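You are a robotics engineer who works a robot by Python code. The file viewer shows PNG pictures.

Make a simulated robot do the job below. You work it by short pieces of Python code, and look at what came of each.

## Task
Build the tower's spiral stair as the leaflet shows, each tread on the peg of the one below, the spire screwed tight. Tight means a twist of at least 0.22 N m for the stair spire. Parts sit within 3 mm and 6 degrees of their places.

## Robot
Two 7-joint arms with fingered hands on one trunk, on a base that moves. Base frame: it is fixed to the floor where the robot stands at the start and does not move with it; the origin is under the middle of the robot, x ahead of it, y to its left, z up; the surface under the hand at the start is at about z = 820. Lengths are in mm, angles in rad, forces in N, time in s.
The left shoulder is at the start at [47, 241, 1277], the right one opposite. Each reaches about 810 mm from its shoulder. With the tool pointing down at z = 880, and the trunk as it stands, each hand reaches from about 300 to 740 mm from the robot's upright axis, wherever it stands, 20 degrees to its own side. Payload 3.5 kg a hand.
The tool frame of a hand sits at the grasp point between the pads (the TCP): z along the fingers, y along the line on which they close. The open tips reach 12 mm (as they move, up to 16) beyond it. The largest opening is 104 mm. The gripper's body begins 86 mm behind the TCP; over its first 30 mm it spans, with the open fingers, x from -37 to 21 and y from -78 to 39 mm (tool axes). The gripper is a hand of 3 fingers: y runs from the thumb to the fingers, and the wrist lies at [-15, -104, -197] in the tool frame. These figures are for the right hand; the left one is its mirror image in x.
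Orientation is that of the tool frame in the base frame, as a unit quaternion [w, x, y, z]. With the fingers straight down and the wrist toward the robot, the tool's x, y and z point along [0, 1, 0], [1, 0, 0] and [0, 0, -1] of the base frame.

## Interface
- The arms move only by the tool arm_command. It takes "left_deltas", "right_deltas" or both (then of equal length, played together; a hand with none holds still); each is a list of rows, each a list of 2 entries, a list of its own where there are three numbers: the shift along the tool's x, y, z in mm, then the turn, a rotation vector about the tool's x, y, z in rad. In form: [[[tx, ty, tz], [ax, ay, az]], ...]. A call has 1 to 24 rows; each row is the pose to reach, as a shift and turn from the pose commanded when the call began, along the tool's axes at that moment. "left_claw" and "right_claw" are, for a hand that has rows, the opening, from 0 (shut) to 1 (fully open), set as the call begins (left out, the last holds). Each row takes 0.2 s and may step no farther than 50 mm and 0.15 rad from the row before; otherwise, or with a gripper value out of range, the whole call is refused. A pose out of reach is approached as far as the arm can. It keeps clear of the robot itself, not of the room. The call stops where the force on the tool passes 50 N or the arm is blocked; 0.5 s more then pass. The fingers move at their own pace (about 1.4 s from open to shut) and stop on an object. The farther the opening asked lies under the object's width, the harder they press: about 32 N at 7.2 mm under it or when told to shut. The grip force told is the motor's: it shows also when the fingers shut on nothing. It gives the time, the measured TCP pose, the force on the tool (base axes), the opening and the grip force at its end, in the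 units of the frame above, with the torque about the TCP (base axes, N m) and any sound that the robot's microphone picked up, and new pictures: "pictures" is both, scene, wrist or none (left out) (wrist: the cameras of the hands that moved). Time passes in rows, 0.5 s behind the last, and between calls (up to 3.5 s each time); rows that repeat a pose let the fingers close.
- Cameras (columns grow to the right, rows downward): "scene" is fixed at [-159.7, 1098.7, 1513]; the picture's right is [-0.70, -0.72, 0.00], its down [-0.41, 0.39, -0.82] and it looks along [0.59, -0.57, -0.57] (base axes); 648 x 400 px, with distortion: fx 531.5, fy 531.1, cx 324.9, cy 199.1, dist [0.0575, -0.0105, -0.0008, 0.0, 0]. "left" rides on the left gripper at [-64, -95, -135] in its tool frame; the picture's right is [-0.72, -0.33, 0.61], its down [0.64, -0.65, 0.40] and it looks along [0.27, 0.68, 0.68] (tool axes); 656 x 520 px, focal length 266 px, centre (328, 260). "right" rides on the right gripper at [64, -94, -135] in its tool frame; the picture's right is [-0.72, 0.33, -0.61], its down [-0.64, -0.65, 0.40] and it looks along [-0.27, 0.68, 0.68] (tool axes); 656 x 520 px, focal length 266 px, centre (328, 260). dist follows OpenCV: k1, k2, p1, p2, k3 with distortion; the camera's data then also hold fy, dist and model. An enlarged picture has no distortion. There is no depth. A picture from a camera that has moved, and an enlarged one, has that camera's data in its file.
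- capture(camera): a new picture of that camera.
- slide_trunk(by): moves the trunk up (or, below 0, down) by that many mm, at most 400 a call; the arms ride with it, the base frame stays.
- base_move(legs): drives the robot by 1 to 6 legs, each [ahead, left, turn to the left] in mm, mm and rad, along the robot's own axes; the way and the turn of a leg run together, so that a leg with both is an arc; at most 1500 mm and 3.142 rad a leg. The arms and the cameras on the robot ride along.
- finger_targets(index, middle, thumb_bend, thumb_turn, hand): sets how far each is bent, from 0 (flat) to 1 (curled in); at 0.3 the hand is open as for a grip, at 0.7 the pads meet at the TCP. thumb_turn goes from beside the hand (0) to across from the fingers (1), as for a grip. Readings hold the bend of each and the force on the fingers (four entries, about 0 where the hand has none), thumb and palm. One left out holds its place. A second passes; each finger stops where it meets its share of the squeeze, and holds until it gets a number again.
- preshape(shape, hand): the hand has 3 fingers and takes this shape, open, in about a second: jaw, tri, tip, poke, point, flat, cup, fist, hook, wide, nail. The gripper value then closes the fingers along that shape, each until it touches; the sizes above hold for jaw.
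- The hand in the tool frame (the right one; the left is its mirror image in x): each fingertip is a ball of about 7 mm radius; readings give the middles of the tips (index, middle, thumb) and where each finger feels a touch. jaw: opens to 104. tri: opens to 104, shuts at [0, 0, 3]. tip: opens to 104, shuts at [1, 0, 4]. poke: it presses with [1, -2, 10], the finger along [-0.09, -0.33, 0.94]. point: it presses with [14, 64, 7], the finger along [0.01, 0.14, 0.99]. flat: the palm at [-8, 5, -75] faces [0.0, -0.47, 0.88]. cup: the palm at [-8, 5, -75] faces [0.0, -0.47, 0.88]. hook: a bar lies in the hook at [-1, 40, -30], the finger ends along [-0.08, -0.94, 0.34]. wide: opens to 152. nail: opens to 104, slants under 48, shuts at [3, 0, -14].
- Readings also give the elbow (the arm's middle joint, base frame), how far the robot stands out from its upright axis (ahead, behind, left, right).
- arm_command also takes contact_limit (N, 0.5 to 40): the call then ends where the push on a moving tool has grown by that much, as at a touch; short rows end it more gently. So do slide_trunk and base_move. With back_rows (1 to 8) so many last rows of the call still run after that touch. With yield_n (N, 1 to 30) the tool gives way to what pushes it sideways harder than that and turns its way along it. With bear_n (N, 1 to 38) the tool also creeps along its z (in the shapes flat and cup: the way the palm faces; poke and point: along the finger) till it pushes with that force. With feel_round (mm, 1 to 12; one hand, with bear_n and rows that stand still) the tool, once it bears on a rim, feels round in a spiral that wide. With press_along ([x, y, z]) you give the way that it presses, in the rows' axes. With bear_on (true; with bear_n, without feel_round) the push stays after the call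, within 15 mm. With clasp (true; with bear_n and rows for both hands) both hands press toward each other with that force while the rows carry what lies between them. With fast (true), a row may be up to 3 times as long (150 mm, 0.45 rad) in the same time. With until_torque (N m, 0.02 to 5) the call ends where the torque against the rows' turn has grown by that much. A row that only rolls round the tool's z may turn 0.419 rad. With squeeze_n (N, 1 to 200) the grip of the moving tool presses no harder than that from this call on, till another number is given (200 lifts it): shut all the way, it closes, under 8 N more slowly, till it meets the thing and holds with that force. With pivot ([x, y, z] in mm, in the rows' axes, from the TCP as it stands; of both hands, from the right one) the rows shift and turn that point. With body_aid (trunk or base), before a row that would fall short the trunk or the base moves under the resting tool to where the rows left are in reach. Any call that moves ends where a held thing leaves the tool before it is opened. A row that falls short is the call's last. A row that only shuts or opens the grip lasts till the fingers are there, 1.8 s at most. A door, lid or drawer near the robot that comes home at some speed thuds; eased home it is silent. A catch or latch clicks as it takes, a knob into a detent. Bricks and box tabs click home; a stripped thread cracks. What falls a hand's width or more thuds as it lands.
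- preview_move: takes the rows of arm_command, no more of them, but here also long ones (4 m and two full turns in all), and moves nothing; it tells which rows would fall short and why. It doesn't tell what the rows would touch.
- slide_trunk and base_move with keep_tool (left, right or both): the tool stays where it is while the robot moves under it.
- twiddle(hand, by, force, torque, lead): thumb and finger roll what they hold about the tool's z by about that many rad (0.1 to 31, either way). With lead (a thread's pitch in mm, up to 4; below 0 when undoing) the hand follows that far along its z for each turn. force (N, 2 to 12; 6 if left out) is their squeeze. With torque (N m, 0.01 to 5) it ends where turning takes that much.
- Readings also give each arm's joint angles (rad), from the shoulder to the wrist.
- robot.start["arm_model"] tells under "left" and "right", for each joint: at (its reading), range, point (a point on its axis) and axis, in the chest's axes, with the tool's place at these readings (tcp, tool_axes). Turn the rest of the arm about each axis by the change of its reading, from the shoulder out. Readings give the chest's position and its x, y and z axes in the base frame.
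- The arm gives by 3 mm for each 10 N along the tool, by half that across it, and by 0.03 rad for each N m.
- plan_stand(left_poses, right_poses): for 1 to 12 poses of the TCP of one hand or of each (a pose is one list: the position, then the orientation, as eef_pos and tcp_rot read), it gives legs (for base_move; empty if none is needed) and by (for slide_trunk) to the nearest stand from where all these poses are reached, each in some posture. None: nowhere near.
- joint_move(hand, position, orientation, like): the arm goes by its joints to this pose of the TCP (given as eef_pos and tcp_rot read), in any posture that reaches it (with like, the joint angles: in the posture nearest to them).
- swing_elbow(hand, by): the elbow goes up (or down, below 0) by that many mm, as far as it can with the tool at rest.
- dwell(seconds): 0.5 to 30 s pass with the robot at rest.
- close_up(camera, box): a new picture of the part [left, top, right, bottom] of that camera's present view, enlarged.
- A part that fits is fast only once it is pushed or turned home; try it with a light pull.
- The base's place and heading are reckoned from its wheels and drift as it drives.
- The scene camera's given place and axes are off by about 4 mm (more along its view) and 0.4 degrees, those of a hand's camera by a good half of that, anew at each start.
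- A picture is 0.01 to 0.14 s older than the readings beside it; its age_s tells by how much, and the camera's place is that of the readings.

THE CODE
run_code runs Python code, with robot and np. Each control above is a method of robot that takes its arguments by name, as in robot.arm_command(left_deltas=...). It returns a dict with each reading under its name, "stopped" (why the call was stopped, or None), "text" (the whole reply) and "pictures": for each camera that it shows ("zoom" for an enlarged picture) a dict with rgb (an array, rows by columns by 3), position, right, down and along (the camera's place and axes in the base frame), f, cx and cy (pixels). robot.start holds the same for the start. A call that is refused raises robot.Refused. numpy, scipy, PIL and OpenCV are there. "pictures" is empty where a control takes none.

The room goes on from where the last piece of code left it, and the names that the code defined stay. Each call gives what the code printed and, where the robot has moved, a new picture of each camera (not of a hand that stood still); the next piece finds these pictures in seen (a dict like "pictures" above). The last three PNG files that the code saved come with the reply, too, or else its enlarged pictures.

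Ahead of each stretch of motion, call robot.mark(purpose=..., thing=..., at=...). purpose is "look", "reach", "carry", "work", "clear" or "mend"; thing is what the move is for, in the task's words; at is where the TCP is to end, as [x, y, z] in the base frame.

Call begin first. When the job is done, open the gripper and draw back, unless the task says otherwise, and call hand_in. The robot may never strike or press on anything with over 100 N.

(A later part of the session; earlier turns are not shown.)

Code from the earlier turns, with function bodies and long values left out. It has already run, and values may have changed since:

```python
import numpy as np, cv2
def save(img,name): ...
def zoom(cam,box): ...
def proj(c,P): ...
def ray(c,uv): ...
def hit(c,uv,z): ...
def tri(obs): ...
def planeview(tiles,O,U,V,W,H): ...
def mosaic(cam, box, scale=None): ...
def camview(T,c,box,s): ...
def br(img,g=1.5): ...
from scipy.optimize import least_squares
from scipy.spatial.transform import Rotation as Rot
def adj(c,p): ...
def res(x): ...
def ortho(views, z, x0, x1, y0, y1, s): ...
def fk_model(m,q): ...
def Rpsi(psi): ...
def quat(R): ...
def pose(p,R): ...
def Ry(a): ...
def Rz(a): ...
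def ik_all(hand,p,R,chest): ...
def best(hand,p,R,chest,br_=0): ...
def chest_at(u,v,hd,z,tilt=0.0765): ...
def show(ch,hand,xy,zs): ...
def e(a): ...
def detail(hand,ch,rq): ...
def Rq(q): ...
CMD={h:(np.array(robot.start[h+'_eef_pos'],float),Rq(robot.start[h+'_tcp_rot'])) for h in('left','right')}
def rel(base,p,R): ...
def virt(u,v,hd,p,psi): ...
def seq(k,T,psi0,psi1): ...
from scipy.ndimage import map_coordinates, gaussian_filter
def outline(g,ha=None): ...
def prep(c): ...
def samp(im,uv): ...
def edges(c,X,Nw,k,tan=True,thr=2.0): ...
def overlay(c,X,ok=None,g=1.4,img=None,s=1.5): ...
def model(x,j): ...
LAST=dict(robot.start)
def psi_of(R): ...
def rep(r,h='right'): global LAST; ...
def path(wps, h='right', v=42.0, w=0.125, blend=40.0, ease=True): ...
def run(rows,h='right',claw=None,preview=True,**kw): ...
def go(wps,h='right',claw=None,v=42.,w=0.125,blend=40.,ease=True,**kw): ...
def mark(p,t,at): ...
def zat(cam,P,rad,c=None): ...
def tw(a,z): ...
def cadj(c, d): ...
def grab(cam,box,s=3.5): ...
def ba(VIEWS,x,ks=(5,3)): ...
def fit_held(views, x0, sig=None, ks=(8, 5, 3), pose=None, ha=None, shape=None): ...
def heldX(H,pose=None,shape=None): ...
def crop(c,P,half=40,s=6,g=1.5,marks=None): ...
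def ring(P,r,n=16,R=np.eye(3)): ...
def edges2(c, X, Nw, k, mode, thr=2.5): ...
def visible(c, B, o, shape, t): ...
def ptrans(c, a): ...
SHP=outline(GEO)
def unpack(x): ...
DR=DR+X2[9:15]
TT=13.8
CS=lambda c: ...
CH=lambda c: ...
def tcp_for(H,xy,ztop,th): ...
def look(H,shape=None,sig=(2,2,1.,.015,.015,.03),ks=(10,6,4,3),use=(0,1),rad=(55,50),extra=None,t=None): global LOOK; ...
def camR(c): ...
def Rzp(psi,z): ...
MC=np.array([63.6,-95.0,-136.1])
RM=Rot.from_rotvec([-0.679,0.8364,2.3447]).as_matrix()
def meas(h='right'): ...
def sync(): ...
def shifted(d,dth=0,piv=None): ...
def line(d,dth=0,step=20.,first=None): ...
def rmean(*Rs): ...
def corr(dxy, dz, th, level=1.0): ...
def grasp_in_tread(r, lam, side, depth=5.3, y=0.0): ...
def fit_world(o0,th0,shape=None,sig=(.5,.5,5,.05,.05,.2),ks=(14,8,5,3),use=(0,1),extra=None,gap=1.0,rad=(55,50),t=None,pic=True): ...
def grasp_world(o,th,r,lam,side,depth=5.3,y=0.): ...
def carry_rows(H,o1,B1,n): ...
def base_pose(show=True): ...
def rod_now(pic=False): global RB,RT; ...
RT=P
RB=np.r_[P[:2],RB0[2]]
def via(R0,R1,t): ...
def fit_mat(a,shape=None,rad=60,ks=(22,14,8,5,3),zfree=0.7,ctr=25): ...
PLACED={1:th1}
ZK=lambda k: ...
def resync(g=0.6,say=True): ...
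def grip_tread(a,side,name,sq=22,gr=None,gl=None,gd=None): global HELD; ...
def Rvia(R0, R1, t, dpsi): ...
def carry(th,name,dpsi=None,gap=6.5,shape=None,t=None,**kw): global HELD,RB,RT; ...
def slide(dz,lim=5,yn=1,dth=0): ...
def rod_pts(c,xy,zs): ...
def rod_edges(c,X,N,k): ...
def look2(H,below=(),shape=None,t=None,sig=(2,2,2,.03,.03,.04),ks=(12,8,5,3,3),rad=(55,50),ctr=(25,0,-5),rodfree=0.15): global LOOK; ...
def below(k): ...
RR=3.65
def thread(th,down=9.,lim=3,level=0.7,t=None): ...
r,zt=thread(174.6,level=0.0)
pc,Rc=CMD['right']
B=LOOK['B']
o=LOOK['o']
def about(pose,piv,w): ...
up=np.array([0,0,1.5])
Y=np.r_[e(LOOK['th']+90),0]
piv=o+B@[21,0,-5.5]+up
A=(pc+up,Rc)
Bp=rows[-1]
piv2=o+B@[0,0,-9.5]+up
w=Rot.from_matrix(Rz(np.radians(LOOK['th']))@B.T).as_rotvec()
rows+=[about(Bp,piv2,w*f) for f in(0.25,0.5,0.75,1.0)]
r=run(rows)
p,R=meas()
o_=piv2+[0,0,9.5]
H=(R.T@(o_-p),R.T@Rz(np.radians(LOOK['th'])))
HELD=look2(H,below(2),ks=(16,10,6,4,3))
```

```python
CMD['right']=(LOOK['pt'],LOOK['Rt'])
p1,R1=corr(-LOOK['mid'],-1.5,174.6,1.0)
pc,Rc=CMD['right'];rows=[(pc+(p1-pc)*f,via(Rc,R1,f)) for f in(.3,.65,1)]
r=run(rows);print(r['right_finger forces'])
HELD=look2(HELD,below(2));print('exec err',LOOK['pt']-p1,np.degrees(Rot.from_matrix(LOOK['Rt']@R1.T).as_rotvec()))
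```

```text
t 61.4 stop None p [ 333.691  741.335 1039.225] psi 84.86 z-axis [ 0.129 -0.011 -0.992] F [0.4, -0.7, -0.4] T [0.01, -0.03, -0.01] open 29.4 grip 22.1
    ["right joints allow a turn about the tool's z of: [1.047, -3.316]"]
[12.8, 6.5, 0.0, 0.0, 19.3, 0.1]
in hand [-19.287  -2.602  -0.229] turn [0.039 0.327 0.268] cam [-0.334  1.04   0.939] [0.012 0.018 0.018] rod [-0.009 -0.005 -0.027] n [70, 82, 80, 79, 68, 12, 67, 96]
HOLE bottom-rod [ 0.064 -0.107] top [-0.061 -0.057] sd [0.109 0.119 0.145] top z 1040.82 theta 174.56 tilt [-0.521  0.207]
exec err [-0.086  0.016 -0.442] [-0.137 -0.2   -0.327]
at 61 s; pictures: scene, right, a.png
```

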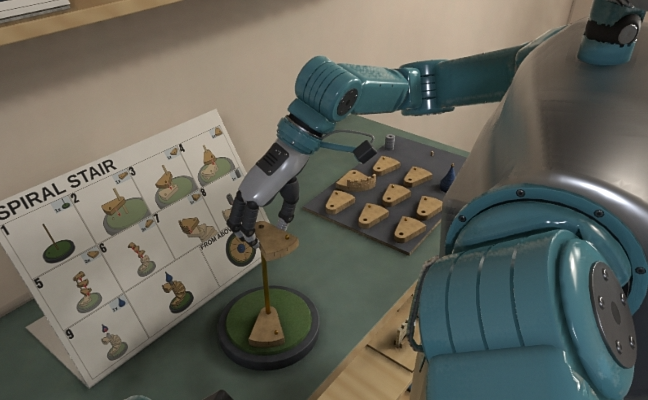

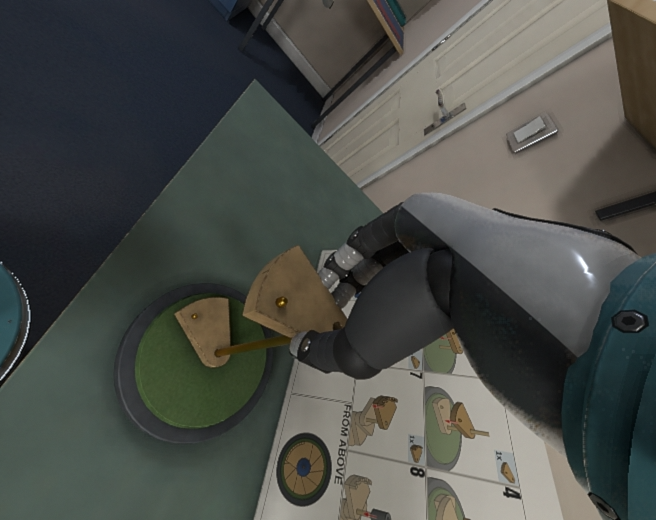

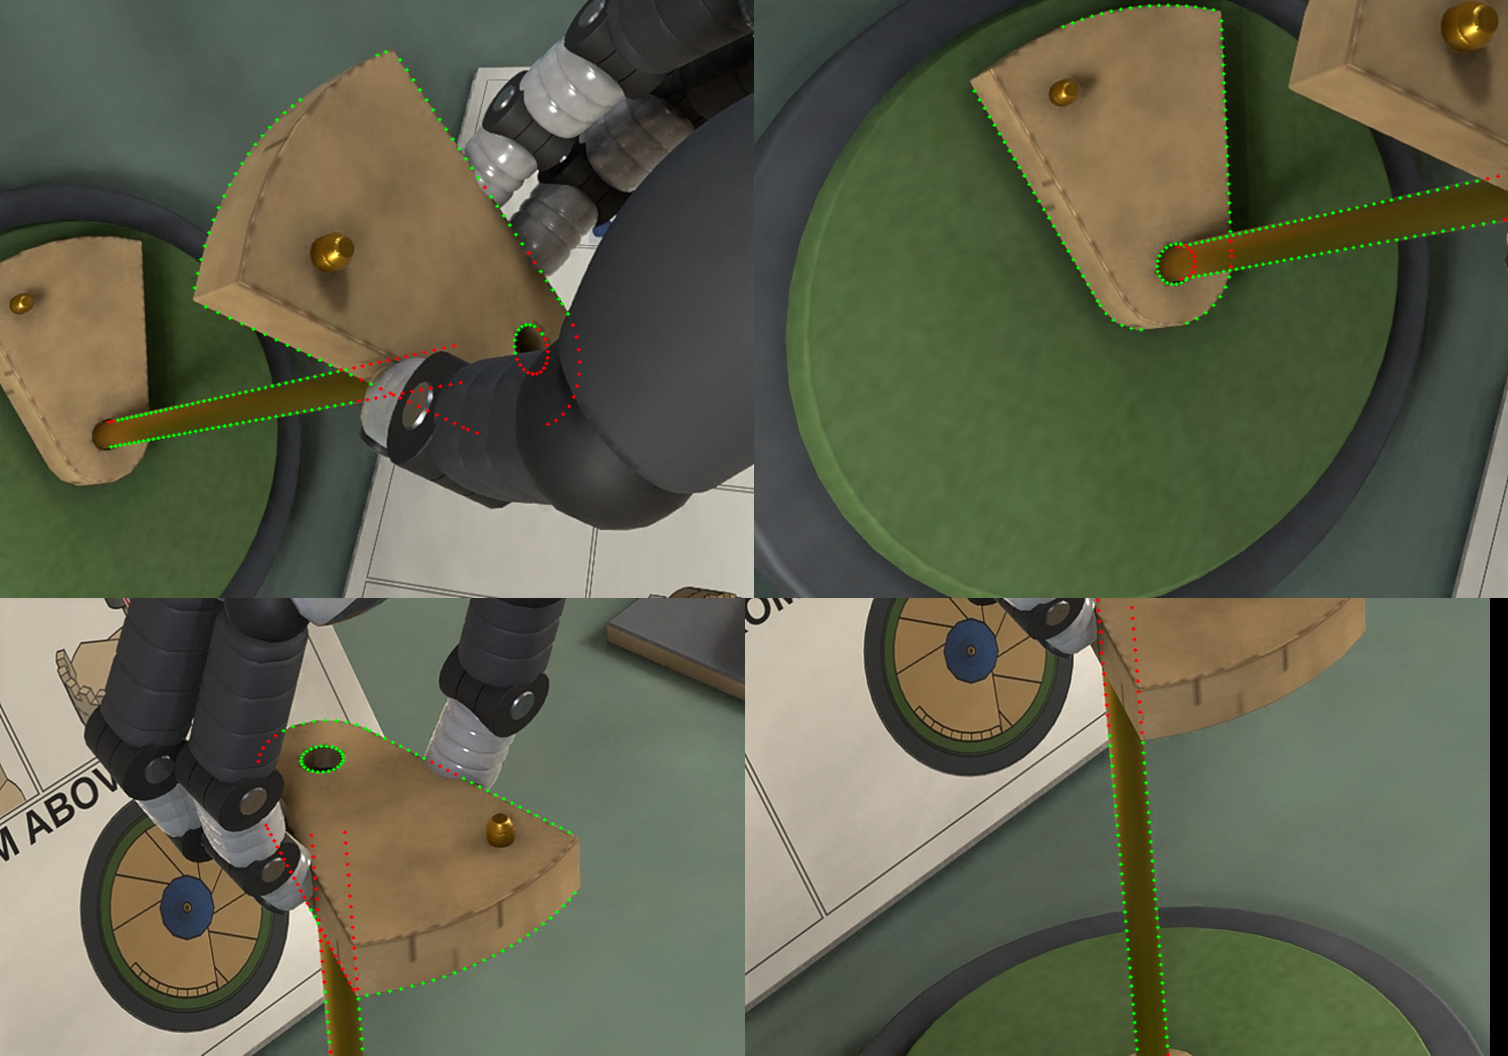

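```python
CMD['right']=(LOOK['pt'],LOOK['Rt']);p1,R1=corr(-LOOK['mid'],0,174.6,0.0)
mark('work','second tread',p1-[0,0,30])
r=run([(p1-[0,0,z],R1) for z in(1,2,3,4,5,7,10,14,18,22,26,30)],contact_limit=2.2);print(r['right_finger forces'])
HELD=look2(HELD,below(2));print('exec err',LOOK['pt']-p1,np.degrees(Rot.from_matrix(LOOK['Rt']@R1.T).as_rotvec()))
```

```text
t 63.6 stop stopped in row 8 (right hand): the force on the tool changed by as much as was asked; the commanded pose now lies on the row's line, as far along as the tool got p [ 332.835  741.581 1029.747] psi 84.87 z-axis [ 0.128 -0.011 -0.992] F [0.2, 0.5, -0.6] T [0.01, -0.02, 0.01] open 29.3 grip 22.2
    ["right joints allow a turn about the tool's z of: [1.047, -3.316]", "stopped in row 8 (right hand): the force on the tool changed by as much as was asked; the commanded pose now lies on the row's line, as far along as the tool got"]
[12.6, 6.5, 0.1, 0.0, 19.6, 0.0]
in hand [-19.385  -2.619  -0.044] turn [ 0.02  -0.277  0.017] cam [0.721 1.022 0.547] [-0.004  0.034  0.01 ] rod [-0.005 -0.005 -0.024] n [71, 74, 77, 74, 68, 12, 61, 94]
HOLE bottom-rod [-0.164  0.132] top [-0.213  0.178] sd [0.115 0.127 0.156] top z 1032.18 theta 174.58 tilt [-0.203  0.193]
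exec err [-0.265  0.191 -8.455] [ 0.008  0.04  -0.033]
at 64 s; pictures: scene, right, a.png
```

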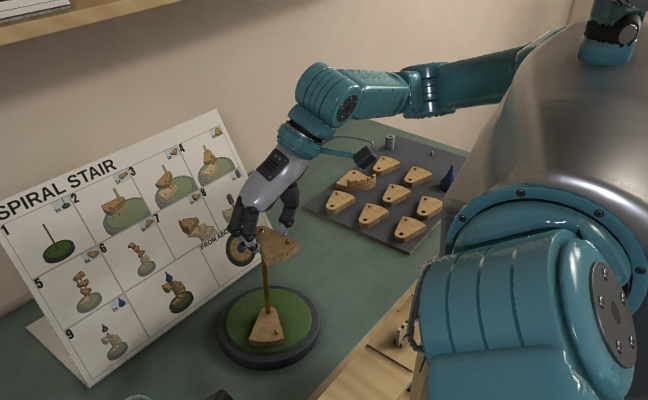

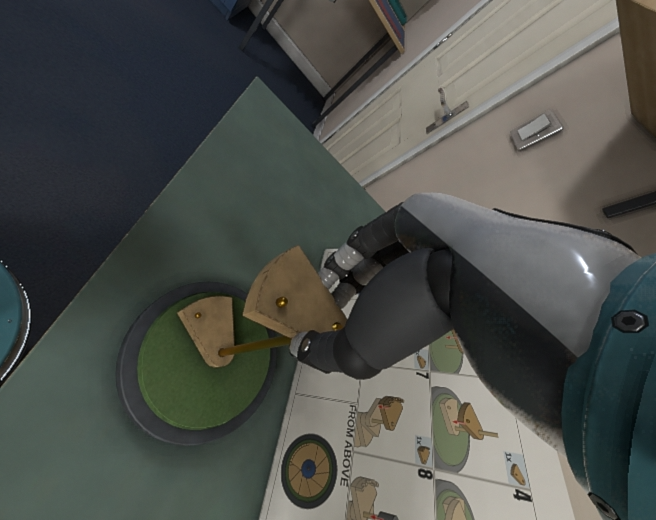

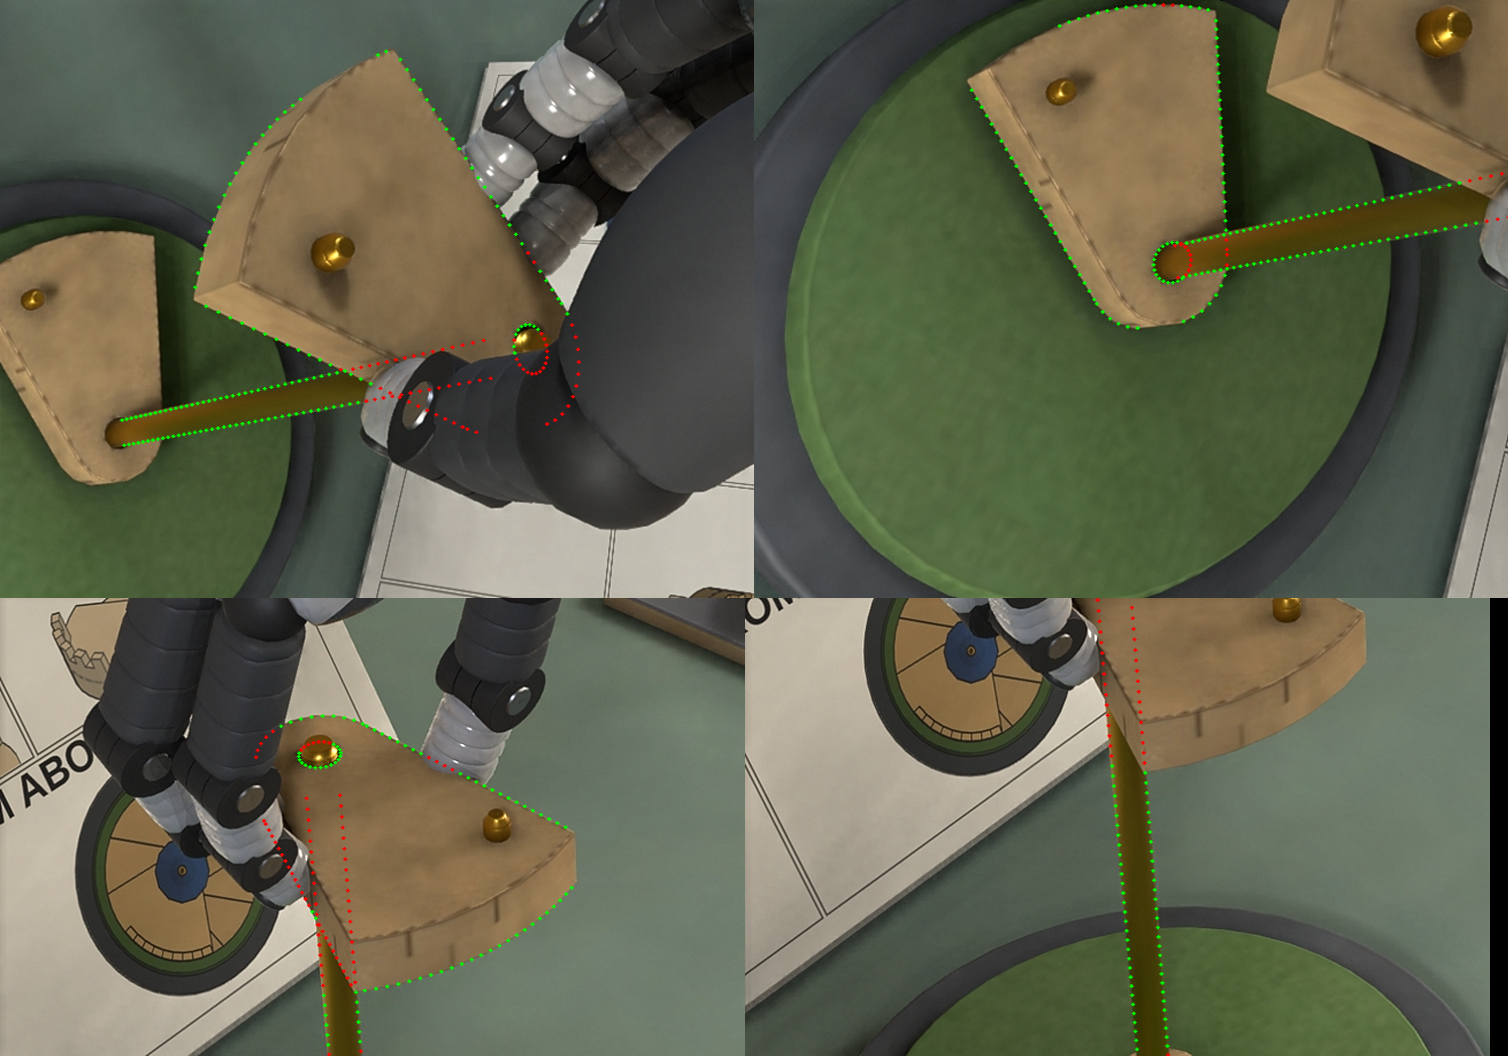

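```python
CMD['right']=(LOOK['pt'],LOOK['Rt']);p1,R1=corr(-LOOK['mid'],0,174.6,0.0)
dn=np.array([0,0,-18.]);o=LOOK['o']+dn+np.r_[-LOOK['mid'],0];B=LOOK['B'];Y=np.r_[e(174.6+90),0];hm=o-[0,0,7]
rows=[(p1-[0,0,z],R1) for z in(2,7,13,18)]
r=run(rows,contact_limit=4)
if not r['stopped']:
    A=CMD['right'];rows=[about(A,hm,Y*np.radians(a)) for a in(1.8,3.6)];Bp=rows[-1]
    piv=hm+Rot.from_rotvec(Y*np.radians(3.6)).as_matrix()@B@[21,0,1.5]
    rows+=[about(Bp,piv,Y*np.radians(a)) for a in(2.3,4.6,7)];Cp=rows[-1]
    rows+=[about(Cp,hm,-Y*np.radians(a)) for a in(2,4.3)]
    mark('mend','second tread',rows[-1][0]);r=run(rows);print(r['right_finger forces'])
    p,R=meas();H=(R.T@(o-p),R.T@B)
else: H=HELD
HELD=look2(H,below(2),ks=(16,10,6,4,3))
```

```text
t 64.8 stop None p [ 333.796  741.215 1012.237] psi 84.86 z-axis [ 0.128 -0.014 -0.992] F [-0.5, -2.4, 0.0] T [0.01, -0.02, 0.0] open 29.3 grip 21.7
    ["right joints allow a turn about the tool's z of: [1.222, -3.316]"]
t 66.5 stop None p [ 334.237  740.447 1011.236] psi 84.88 z-axis [ 0.231 -0.021 -0.973] F [-0.6, -1.7, -1.4] T [-0.05, 0.05, -0.05] open 29.0 grip 22.0
    ["right joints allow a turn about the tool's z of: [1.047, -3.491]"]
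[12.1, 6.0, 0.0, 0.1, 19.7, 0.0]
in hand [-19.581  -2.341   1.234] turn [0.656 2.537 0.81 ] cam [ 0.72  -0.482 -0.129] [0.062 0.068 0.084] rod [ 0.041  0.026 -0.007] n [64, 63, 62, 62, 59, 17, 48, 97]
HOLE bottom-rod [ 0.533 -0.117] top [-0.105  0.111] sd [0.125 0.149 0.177] top z 1015.45 theta 175.39 tilt [-2.649  0.948]
at 67 s; pictures: scene, right, a.png
```

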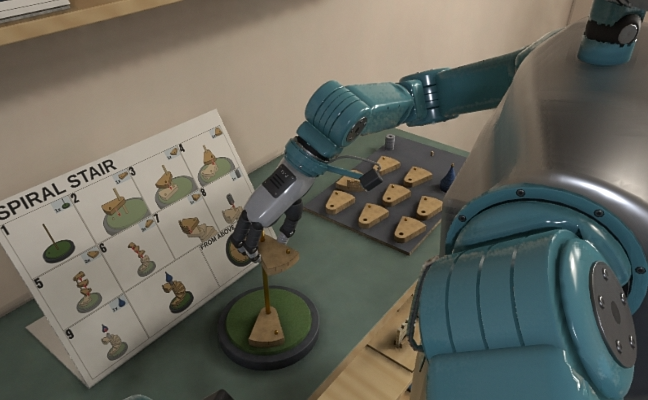

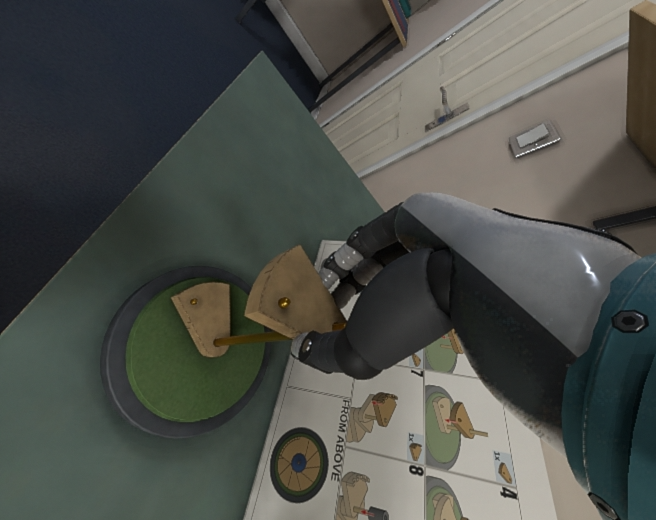

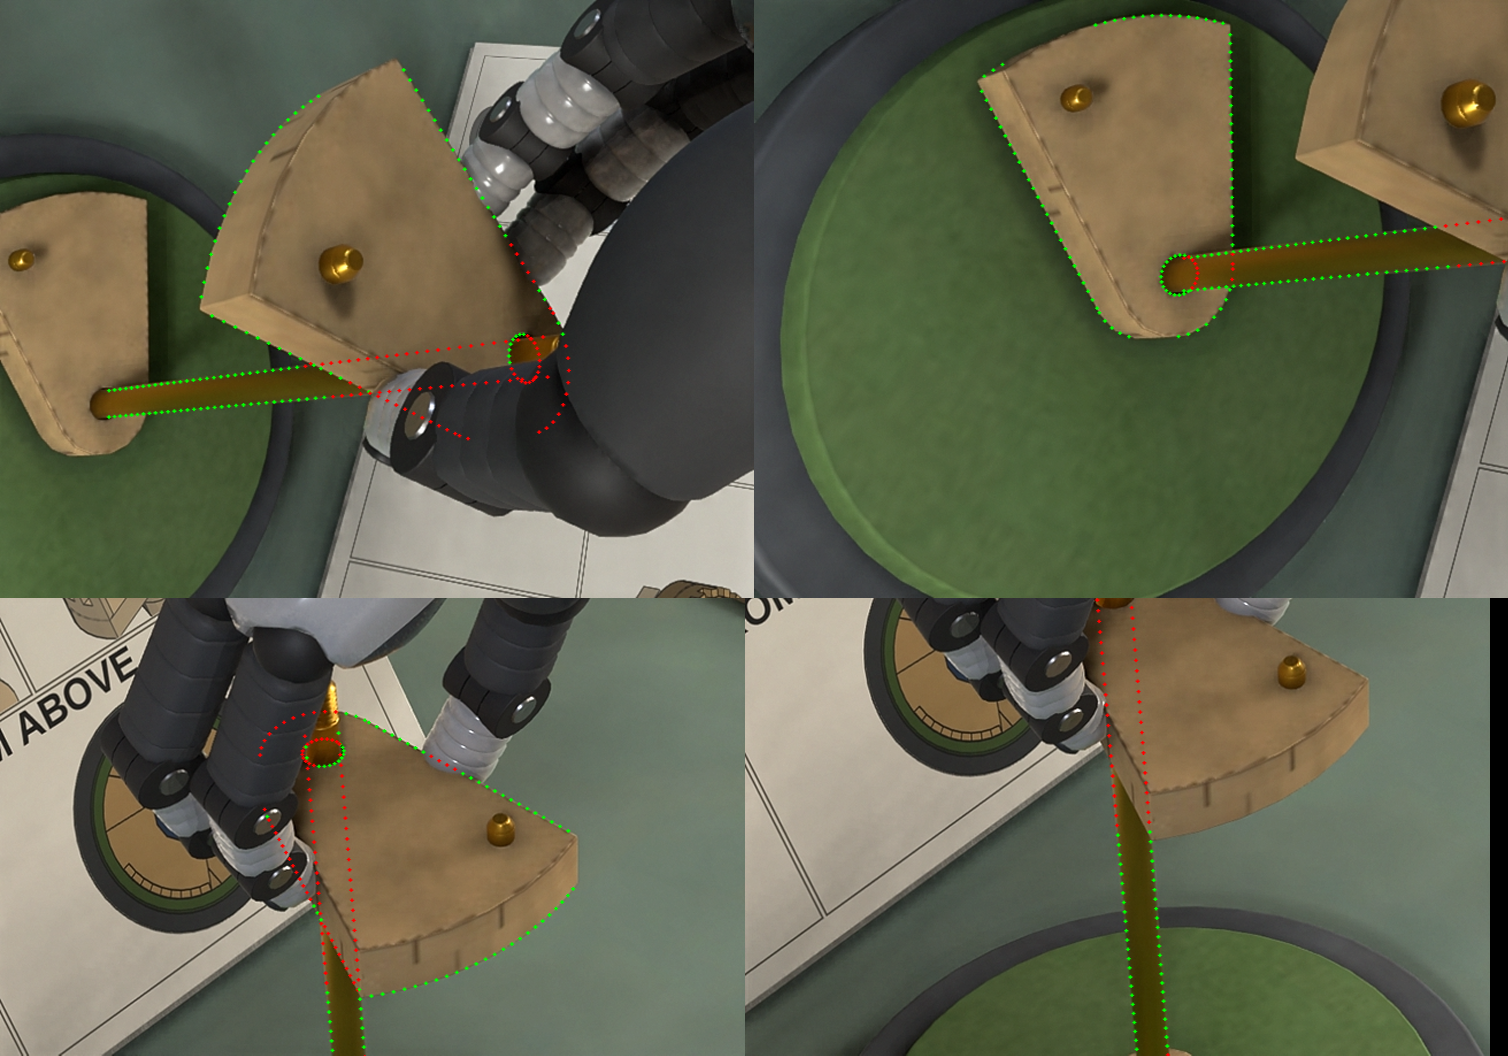

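```python
CMD['right']=(LOOK['pt'],LOOK['Rt']);p1,R1=corr([-0.2,-0.5],0,174.6,0.68)
mark('work','second tread',p1-[0,0,130])
r=run([(p1,R1)]+[(p1-[0,0,z],R1) for z in(3,10,20,30,40,50)],contact_limit=4.5);print(r['right_finger forces'])
HELD=look2(HELD,below(2));print('exec err',LOOK['pt']-p1,np.degrees(Rot.from_matrix(LOOK['Rt']@R1.T).as_rotvec()))
```

```text
t 69.1 stop None p [333.609 740.638 964.222] psi 84.04 z-axis [ 0.204 -0.015 -0.979] F [0.9, 0.4, 0.8] T [-0.01, 0.0, -0.01] open 29.5 grip 22.2
    ["right joints allow a turn about the tool's z of: [1.571, -3.491]"]
[13.0, 6.5, 0.1, 0.0, 19.4, 0.0]
in hand [-19.367  -2.322   0.164] turn [-0.16   2.491 -0.125] cam [0.105 0.027 0.952] [-0.047  0.015 -0.016] rod [0.009 0.047 0.025] n [51, 68, 30, 30, 29, 16, 13, 79]
HOLE bottom-rod [ 0.379 -0.29 ] top [-0.488 -0.124] sd [0.141 0.157 0.196] top z 967.53 theta 174.43 tilt [-3.599  0.689]
exec err [  0.011   0.314 -49.029] [-0.292 -0.263 -0.055]
at 69 s; pictures: scene, right, a.png
```

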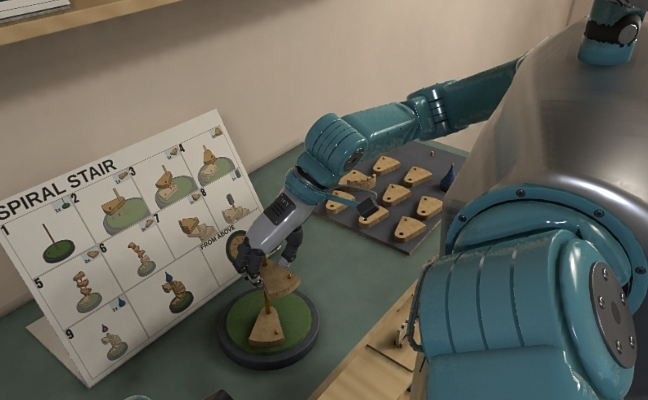

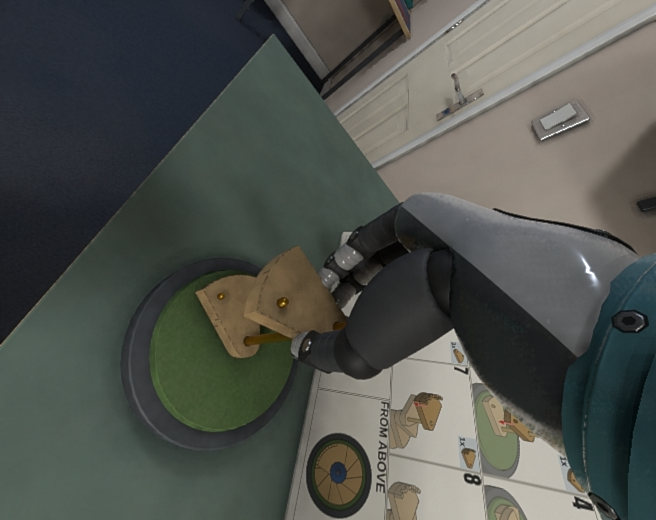

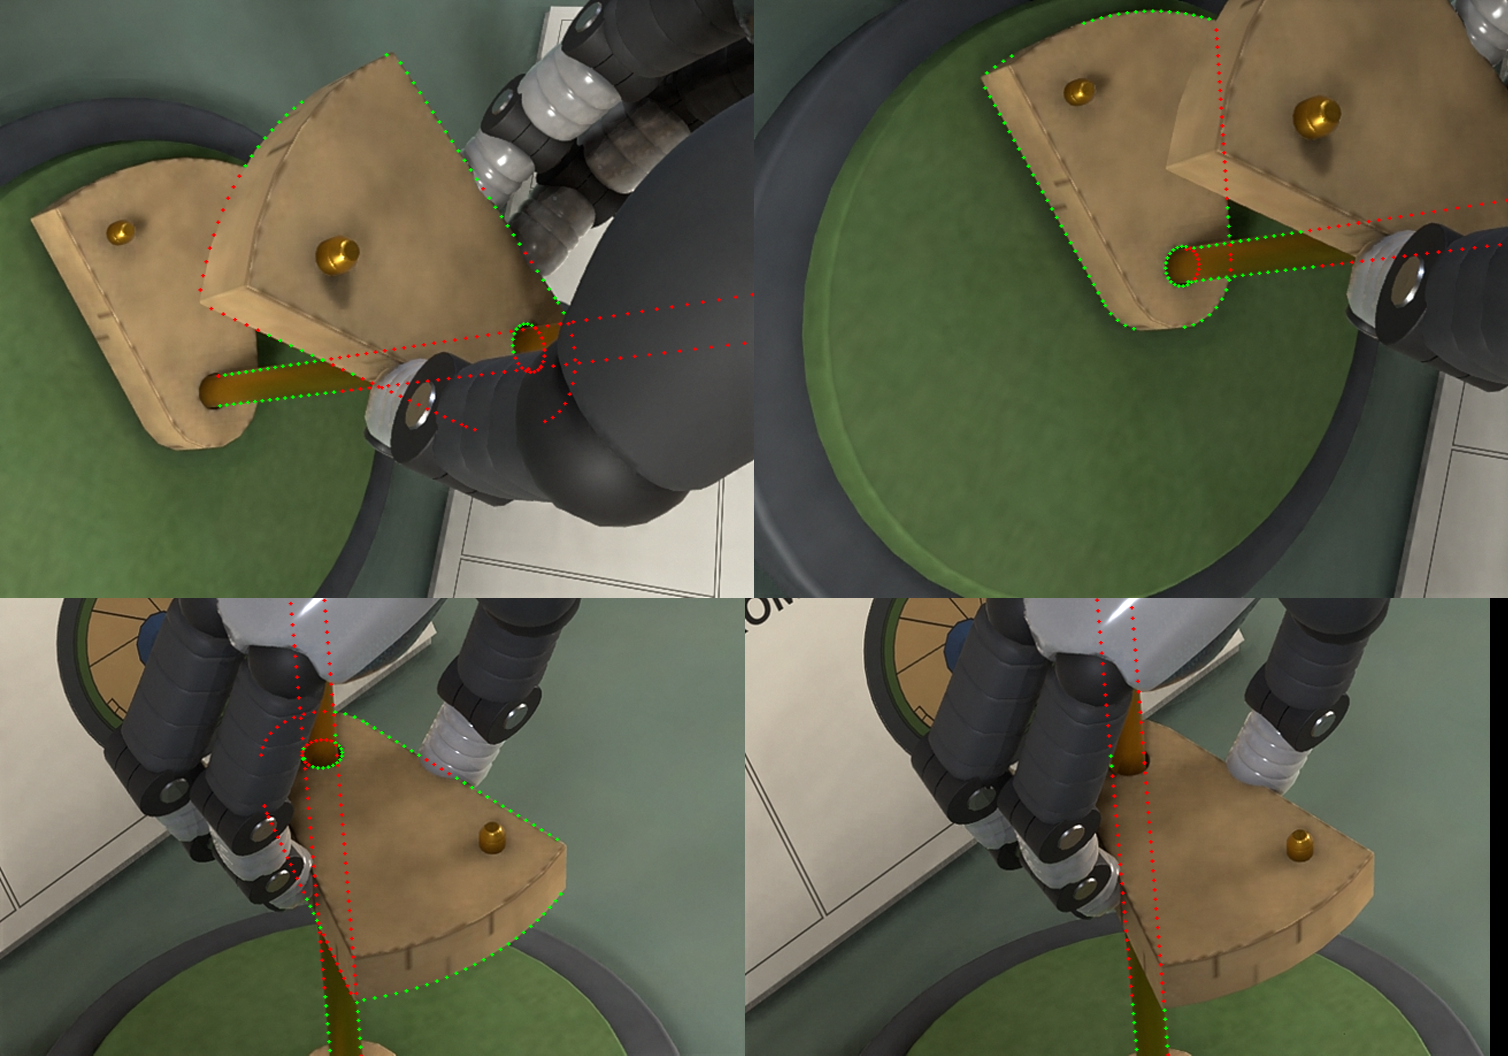

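```python
CMD['right']=(LOOK['pt'],LOOK['Rt']);p1,R1=corr([0.1,0],0,174.75,0.0)
D=LOOK['o'][2]-(ZK(2)+4.2)
mark('work','second tread',p1-[0,0,D])
zs=list(np.linspace(0,D-8,7)[1:])+[D-6,D-4.5,D-3,D-1.5,D]
r=run([(p1-[0,0,z],R1) for z in zs],contact_limit=4.5);print(r['right_finger forces'])
HELD=look2(HELD,below(2));print('exec err',LOOK['pt']-p1+[0,0,D],np.degrees(Rot.from_matrix(LOOK['Rt']@R1.T).as_rotvec()))
```

```text
t 72.5 stop stopped in row 6 (right hand): the force on the tool changed by as much as was asked; the commanded pose now lies on the row's line, as far along as the tool got p [334.508 740.944 902.031] psi 84.58 z-axis [ 0.206 -0.015 -0.979] F [2.8, 0.4, -0.3] T [-0.02, -0.04, -0.03] open 29.5 grip 22.5
    ["right joints allow a turn about the tool's z of: [1.92, -3.491]", "stopped in row 6 (right hand): the force on the tool changed by as much as was asked; the commanded pose now lies on the row's line, as far along as the tool got"]
[13.2, 6.4, 0.0, 0.1, 19.5, 0.0]
in hand [-18.988  -2.583   0.297] turn [-0.576  0.136 -1.13 ] cam [ 0.118 -0.385  0.001] [-0.027  0.07   0.013] rod [-0.103 -0.063  0.028] n [44, 54, 0, 0, 0, 2, 8, 41]
HOLE bottom-rod [ 0.481 -0.009] top [-0.461  0.025] sd [0.197 0.157 0.197] top z 905.98 theta 173.82 tilt [-3.91   0.142]
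exec err [ 0.174  0.198 25.665] [-0.046 -0.114  0.196]
at 73 s; pictures: scene, right, a.png
```

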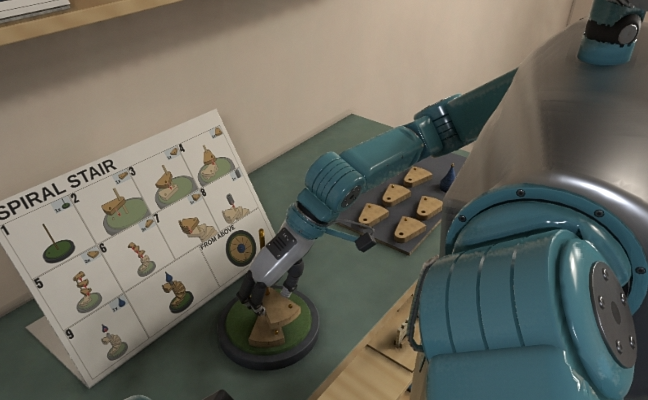

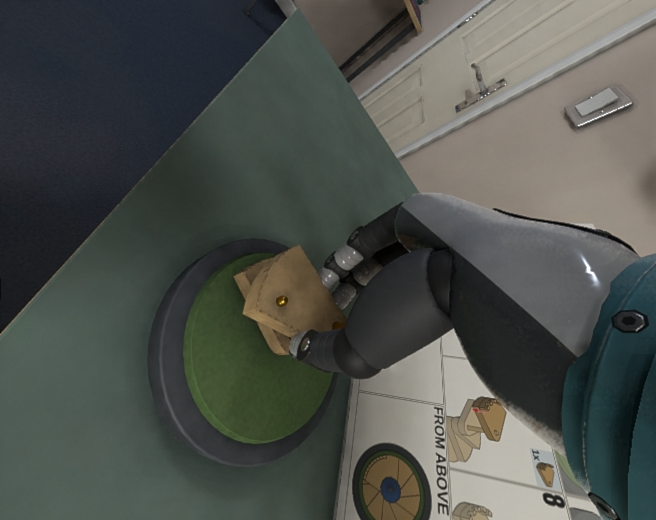

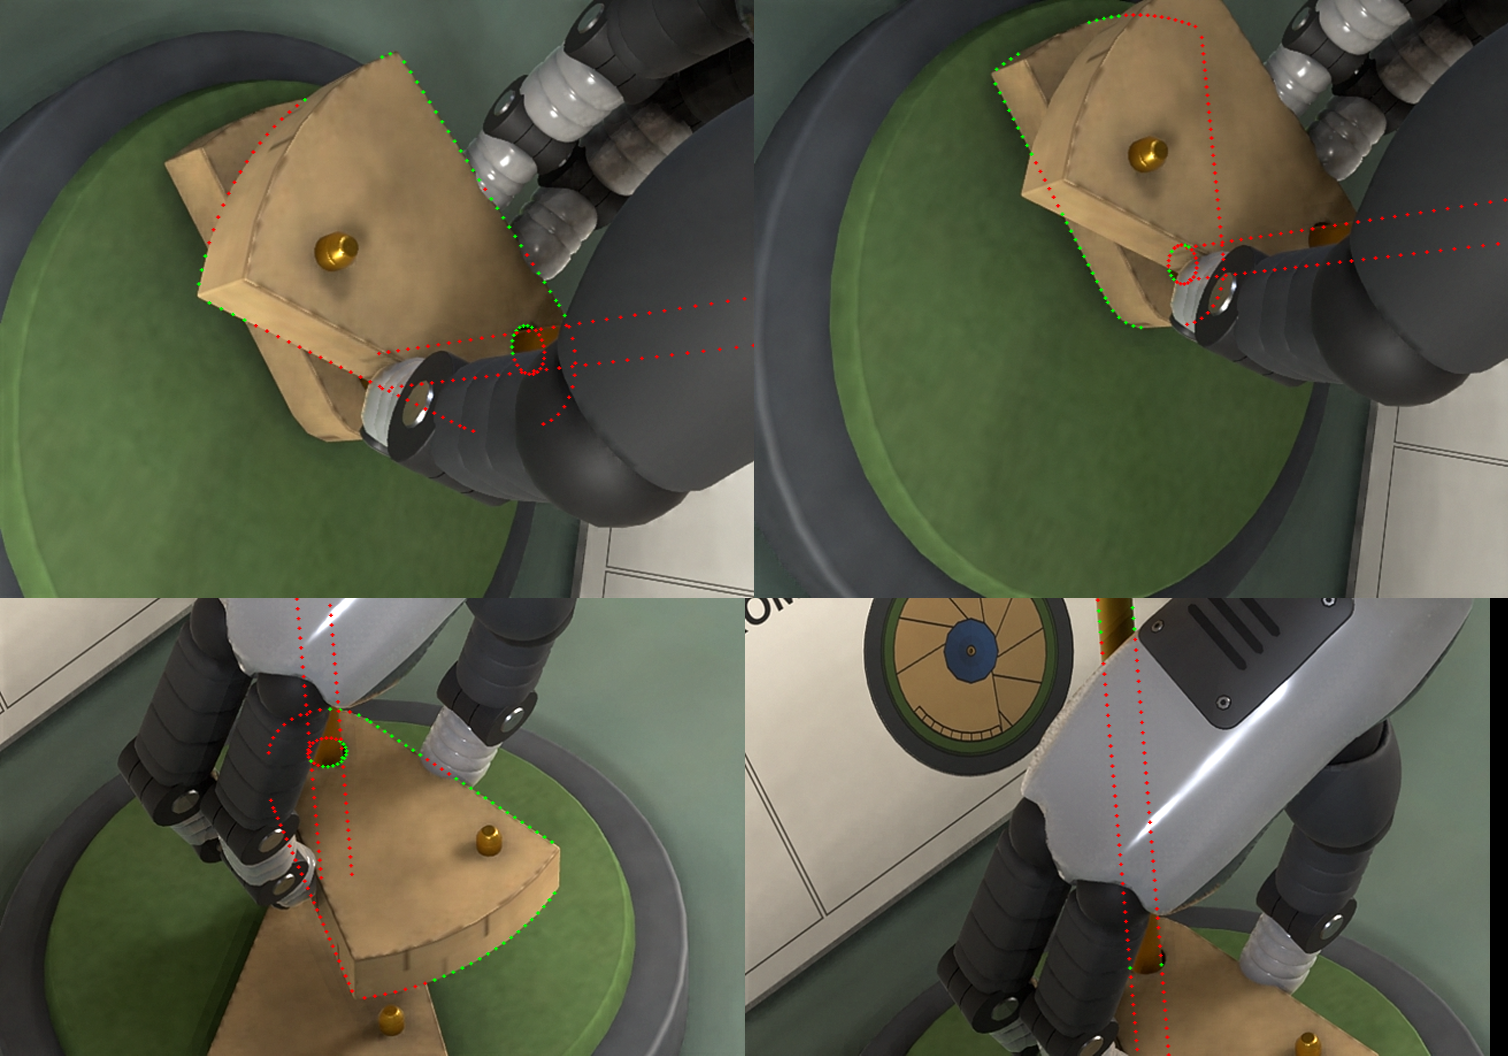

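```python
CMD['right']=(LOOK['pt'],LOOK['Rt']);p1,R1=corr([0.6,0.1],0,174.6,0.0)
D=LOOK['o'][2]-(ZK(2)+4.2)
zs=[0.5,6,12,D-8,D-6,D-4.5,D-3,D-1.5,D]
r=run([(p1-[0,0,z],R1) for z in zs],contact_limit=5.5);print(r['right_finger forces'])
HELD=look2(HELD,below(2));print('exec err',LOOK['pt']-p1+[0,0,D],np.degrees(Rot.from_matrix(LOOK['Rt']@R1.T).as_rotvec()))
```

```text
t 73.7 stop stopped in row 3 (right hand): the force on the tool changed by as much as was asked; the commanded pose now lies on the row's line, as far along as the tool got p [334.572 741.461 901.382] psi 85.41 z-axis [ 0.201 -0.01  -0.98 ] F [0.2, -1.3, 2.2] T [0.0, 0.01, -0.01] open 29.5 grip 22.2
    ["right joints allow a turn about the tool's z of: [1.92, -3.491]", "stopped in row 3 (right hand): the force on the tool changed by as much as was asked; the commanded pose now lies on the row's line, as far along as the tool got"]
[12.8, 6.4, 0.1, 0.0, 20.1, 0.0]
in hand [-18.846  -2.842  -0.031] turn [ 0.148  0.27  -0.265] cam [-0.061 -0.006 -0.125] [-0.054  0.077  0.003] rod [-0.006 -0.001  0.027] n [45, 54, 0, 0, 0, 0, 7, 42]
HOLE bottom-rod [ 0.444 -0.002] top [-0.499  0.031] sd [0.159 0.14  0.176] top z 905.38 theta 174.36 tilt [-3.913  0.137]
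exec err [-0.334  0.208 24.696] [0.123 0.253 0.031]
at 74 s; pictures: scene, a.png
```

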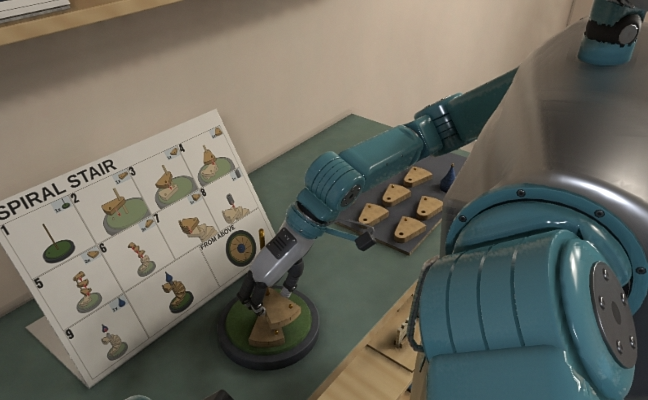

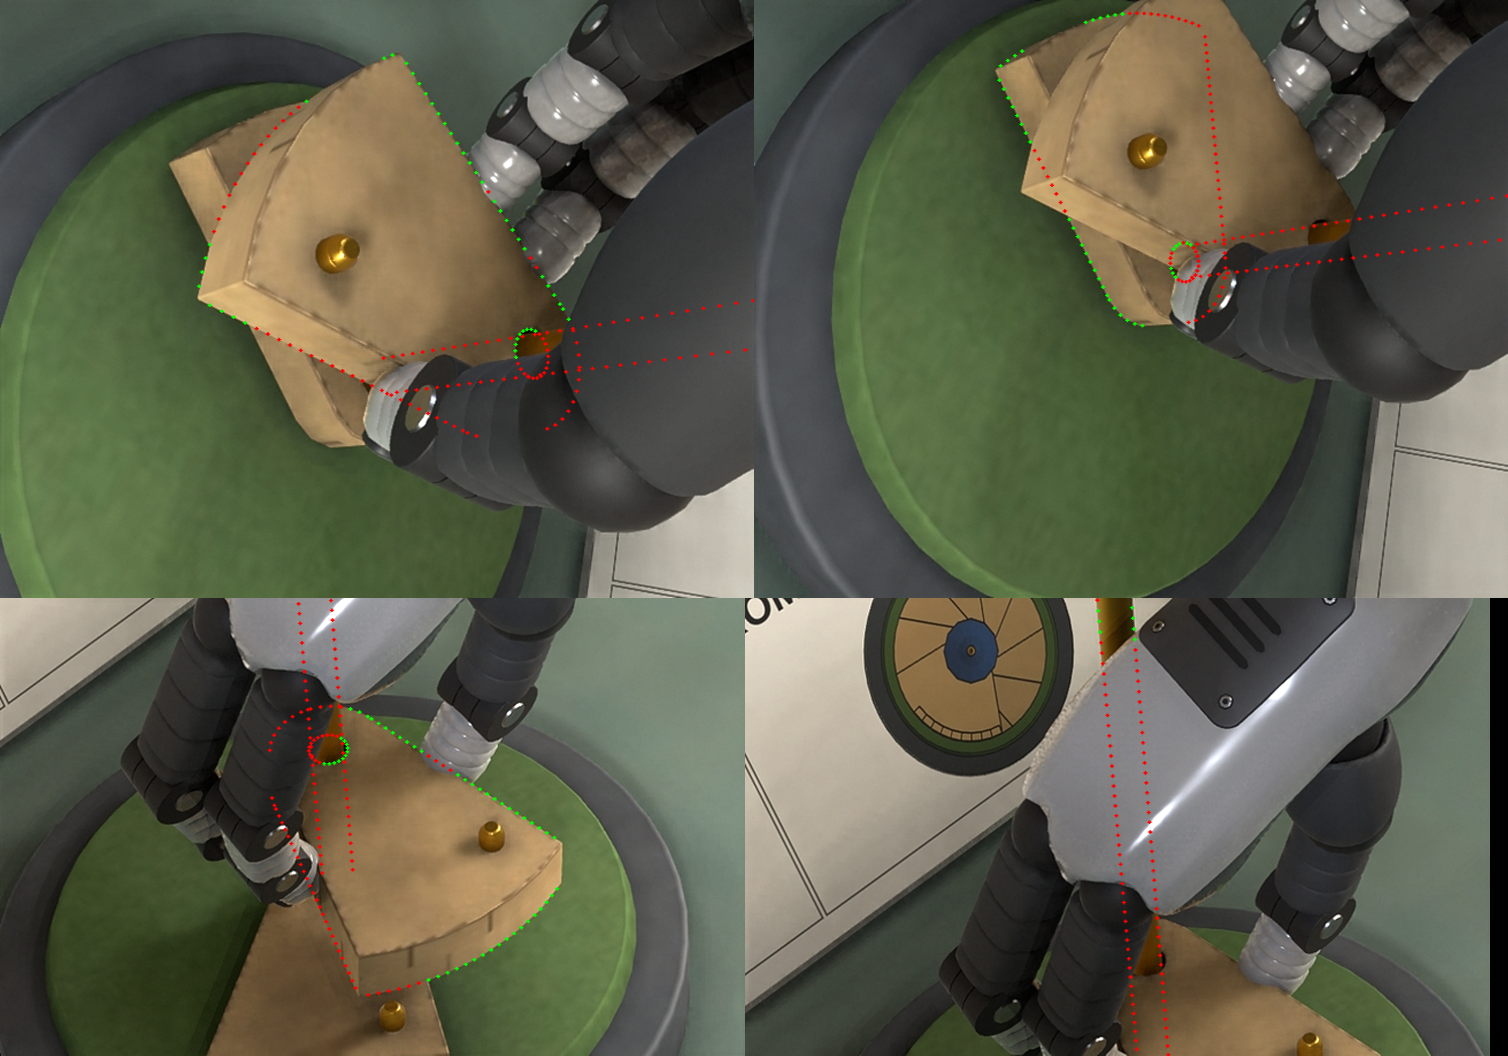

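```python
CMD['right']=(LOOK['pt'],LOOK['Rt']);p1,R1=corr([0.0,-0.2],0,174.75,0.65)
D=LOOK['o'][2]-(ZK(2)+3.6)
pc,Rc=CMD['right']
zs=[2,7,13,D-7,D-5,D-3.5,D-2,D-1,D]
r=run([((pc+p1)/2+[0,0,.5],via(Rc,R1,.5)),(p1+[0,0,.5],R1)]+[(p1-[0,0,z],R1) for z in zs],contact_limit=6);print(r['right_finger forces'])
HELD=look2(HELD,below(2));print('exec err',LOOK['pt']-p1+[0,0,D],np.degrees(Rot.from_matrix(LOOK['Rt']@R1.T).as_rotvec()))
```

```text
t 76.4 stop None p [334.416 740.281 877.217] psi 85.78 z-axis [ 0.163 -0.005 -0.987] F [-0.4, -0.9, -0.1] T [-0.01, 0.03, -0.05] open 28.8 grip 22.1
    ["right joints allow a turn about the tool's z of: [1.92, -3.316]"]
[12.8, 6.5, 0.0, 0.0, 19.3, 0.1]
in hand [-18.829  -2.494   0.209] turn [-0.012  0.163  0.549] cam [ 0.203 -0.029  0.555] [-0.087 -0.007  0.066] rod [-0.007 -0.003  0.115] n [57, 69, 0, 0, 0, 3, 18, 24]
HOLE bottom-rod [ 0.301 -0.315] top [-0.13  -0.329] sd [0.148 0.145 0.182] top z 879.79 theta 175.25 tilt [-1.792 -0.059]
exec err [ 0.03  -0.478  0.069] [ 0.101 -0.258 -0.05 ]
at 76 s; pictures: scene, right, a.png
```

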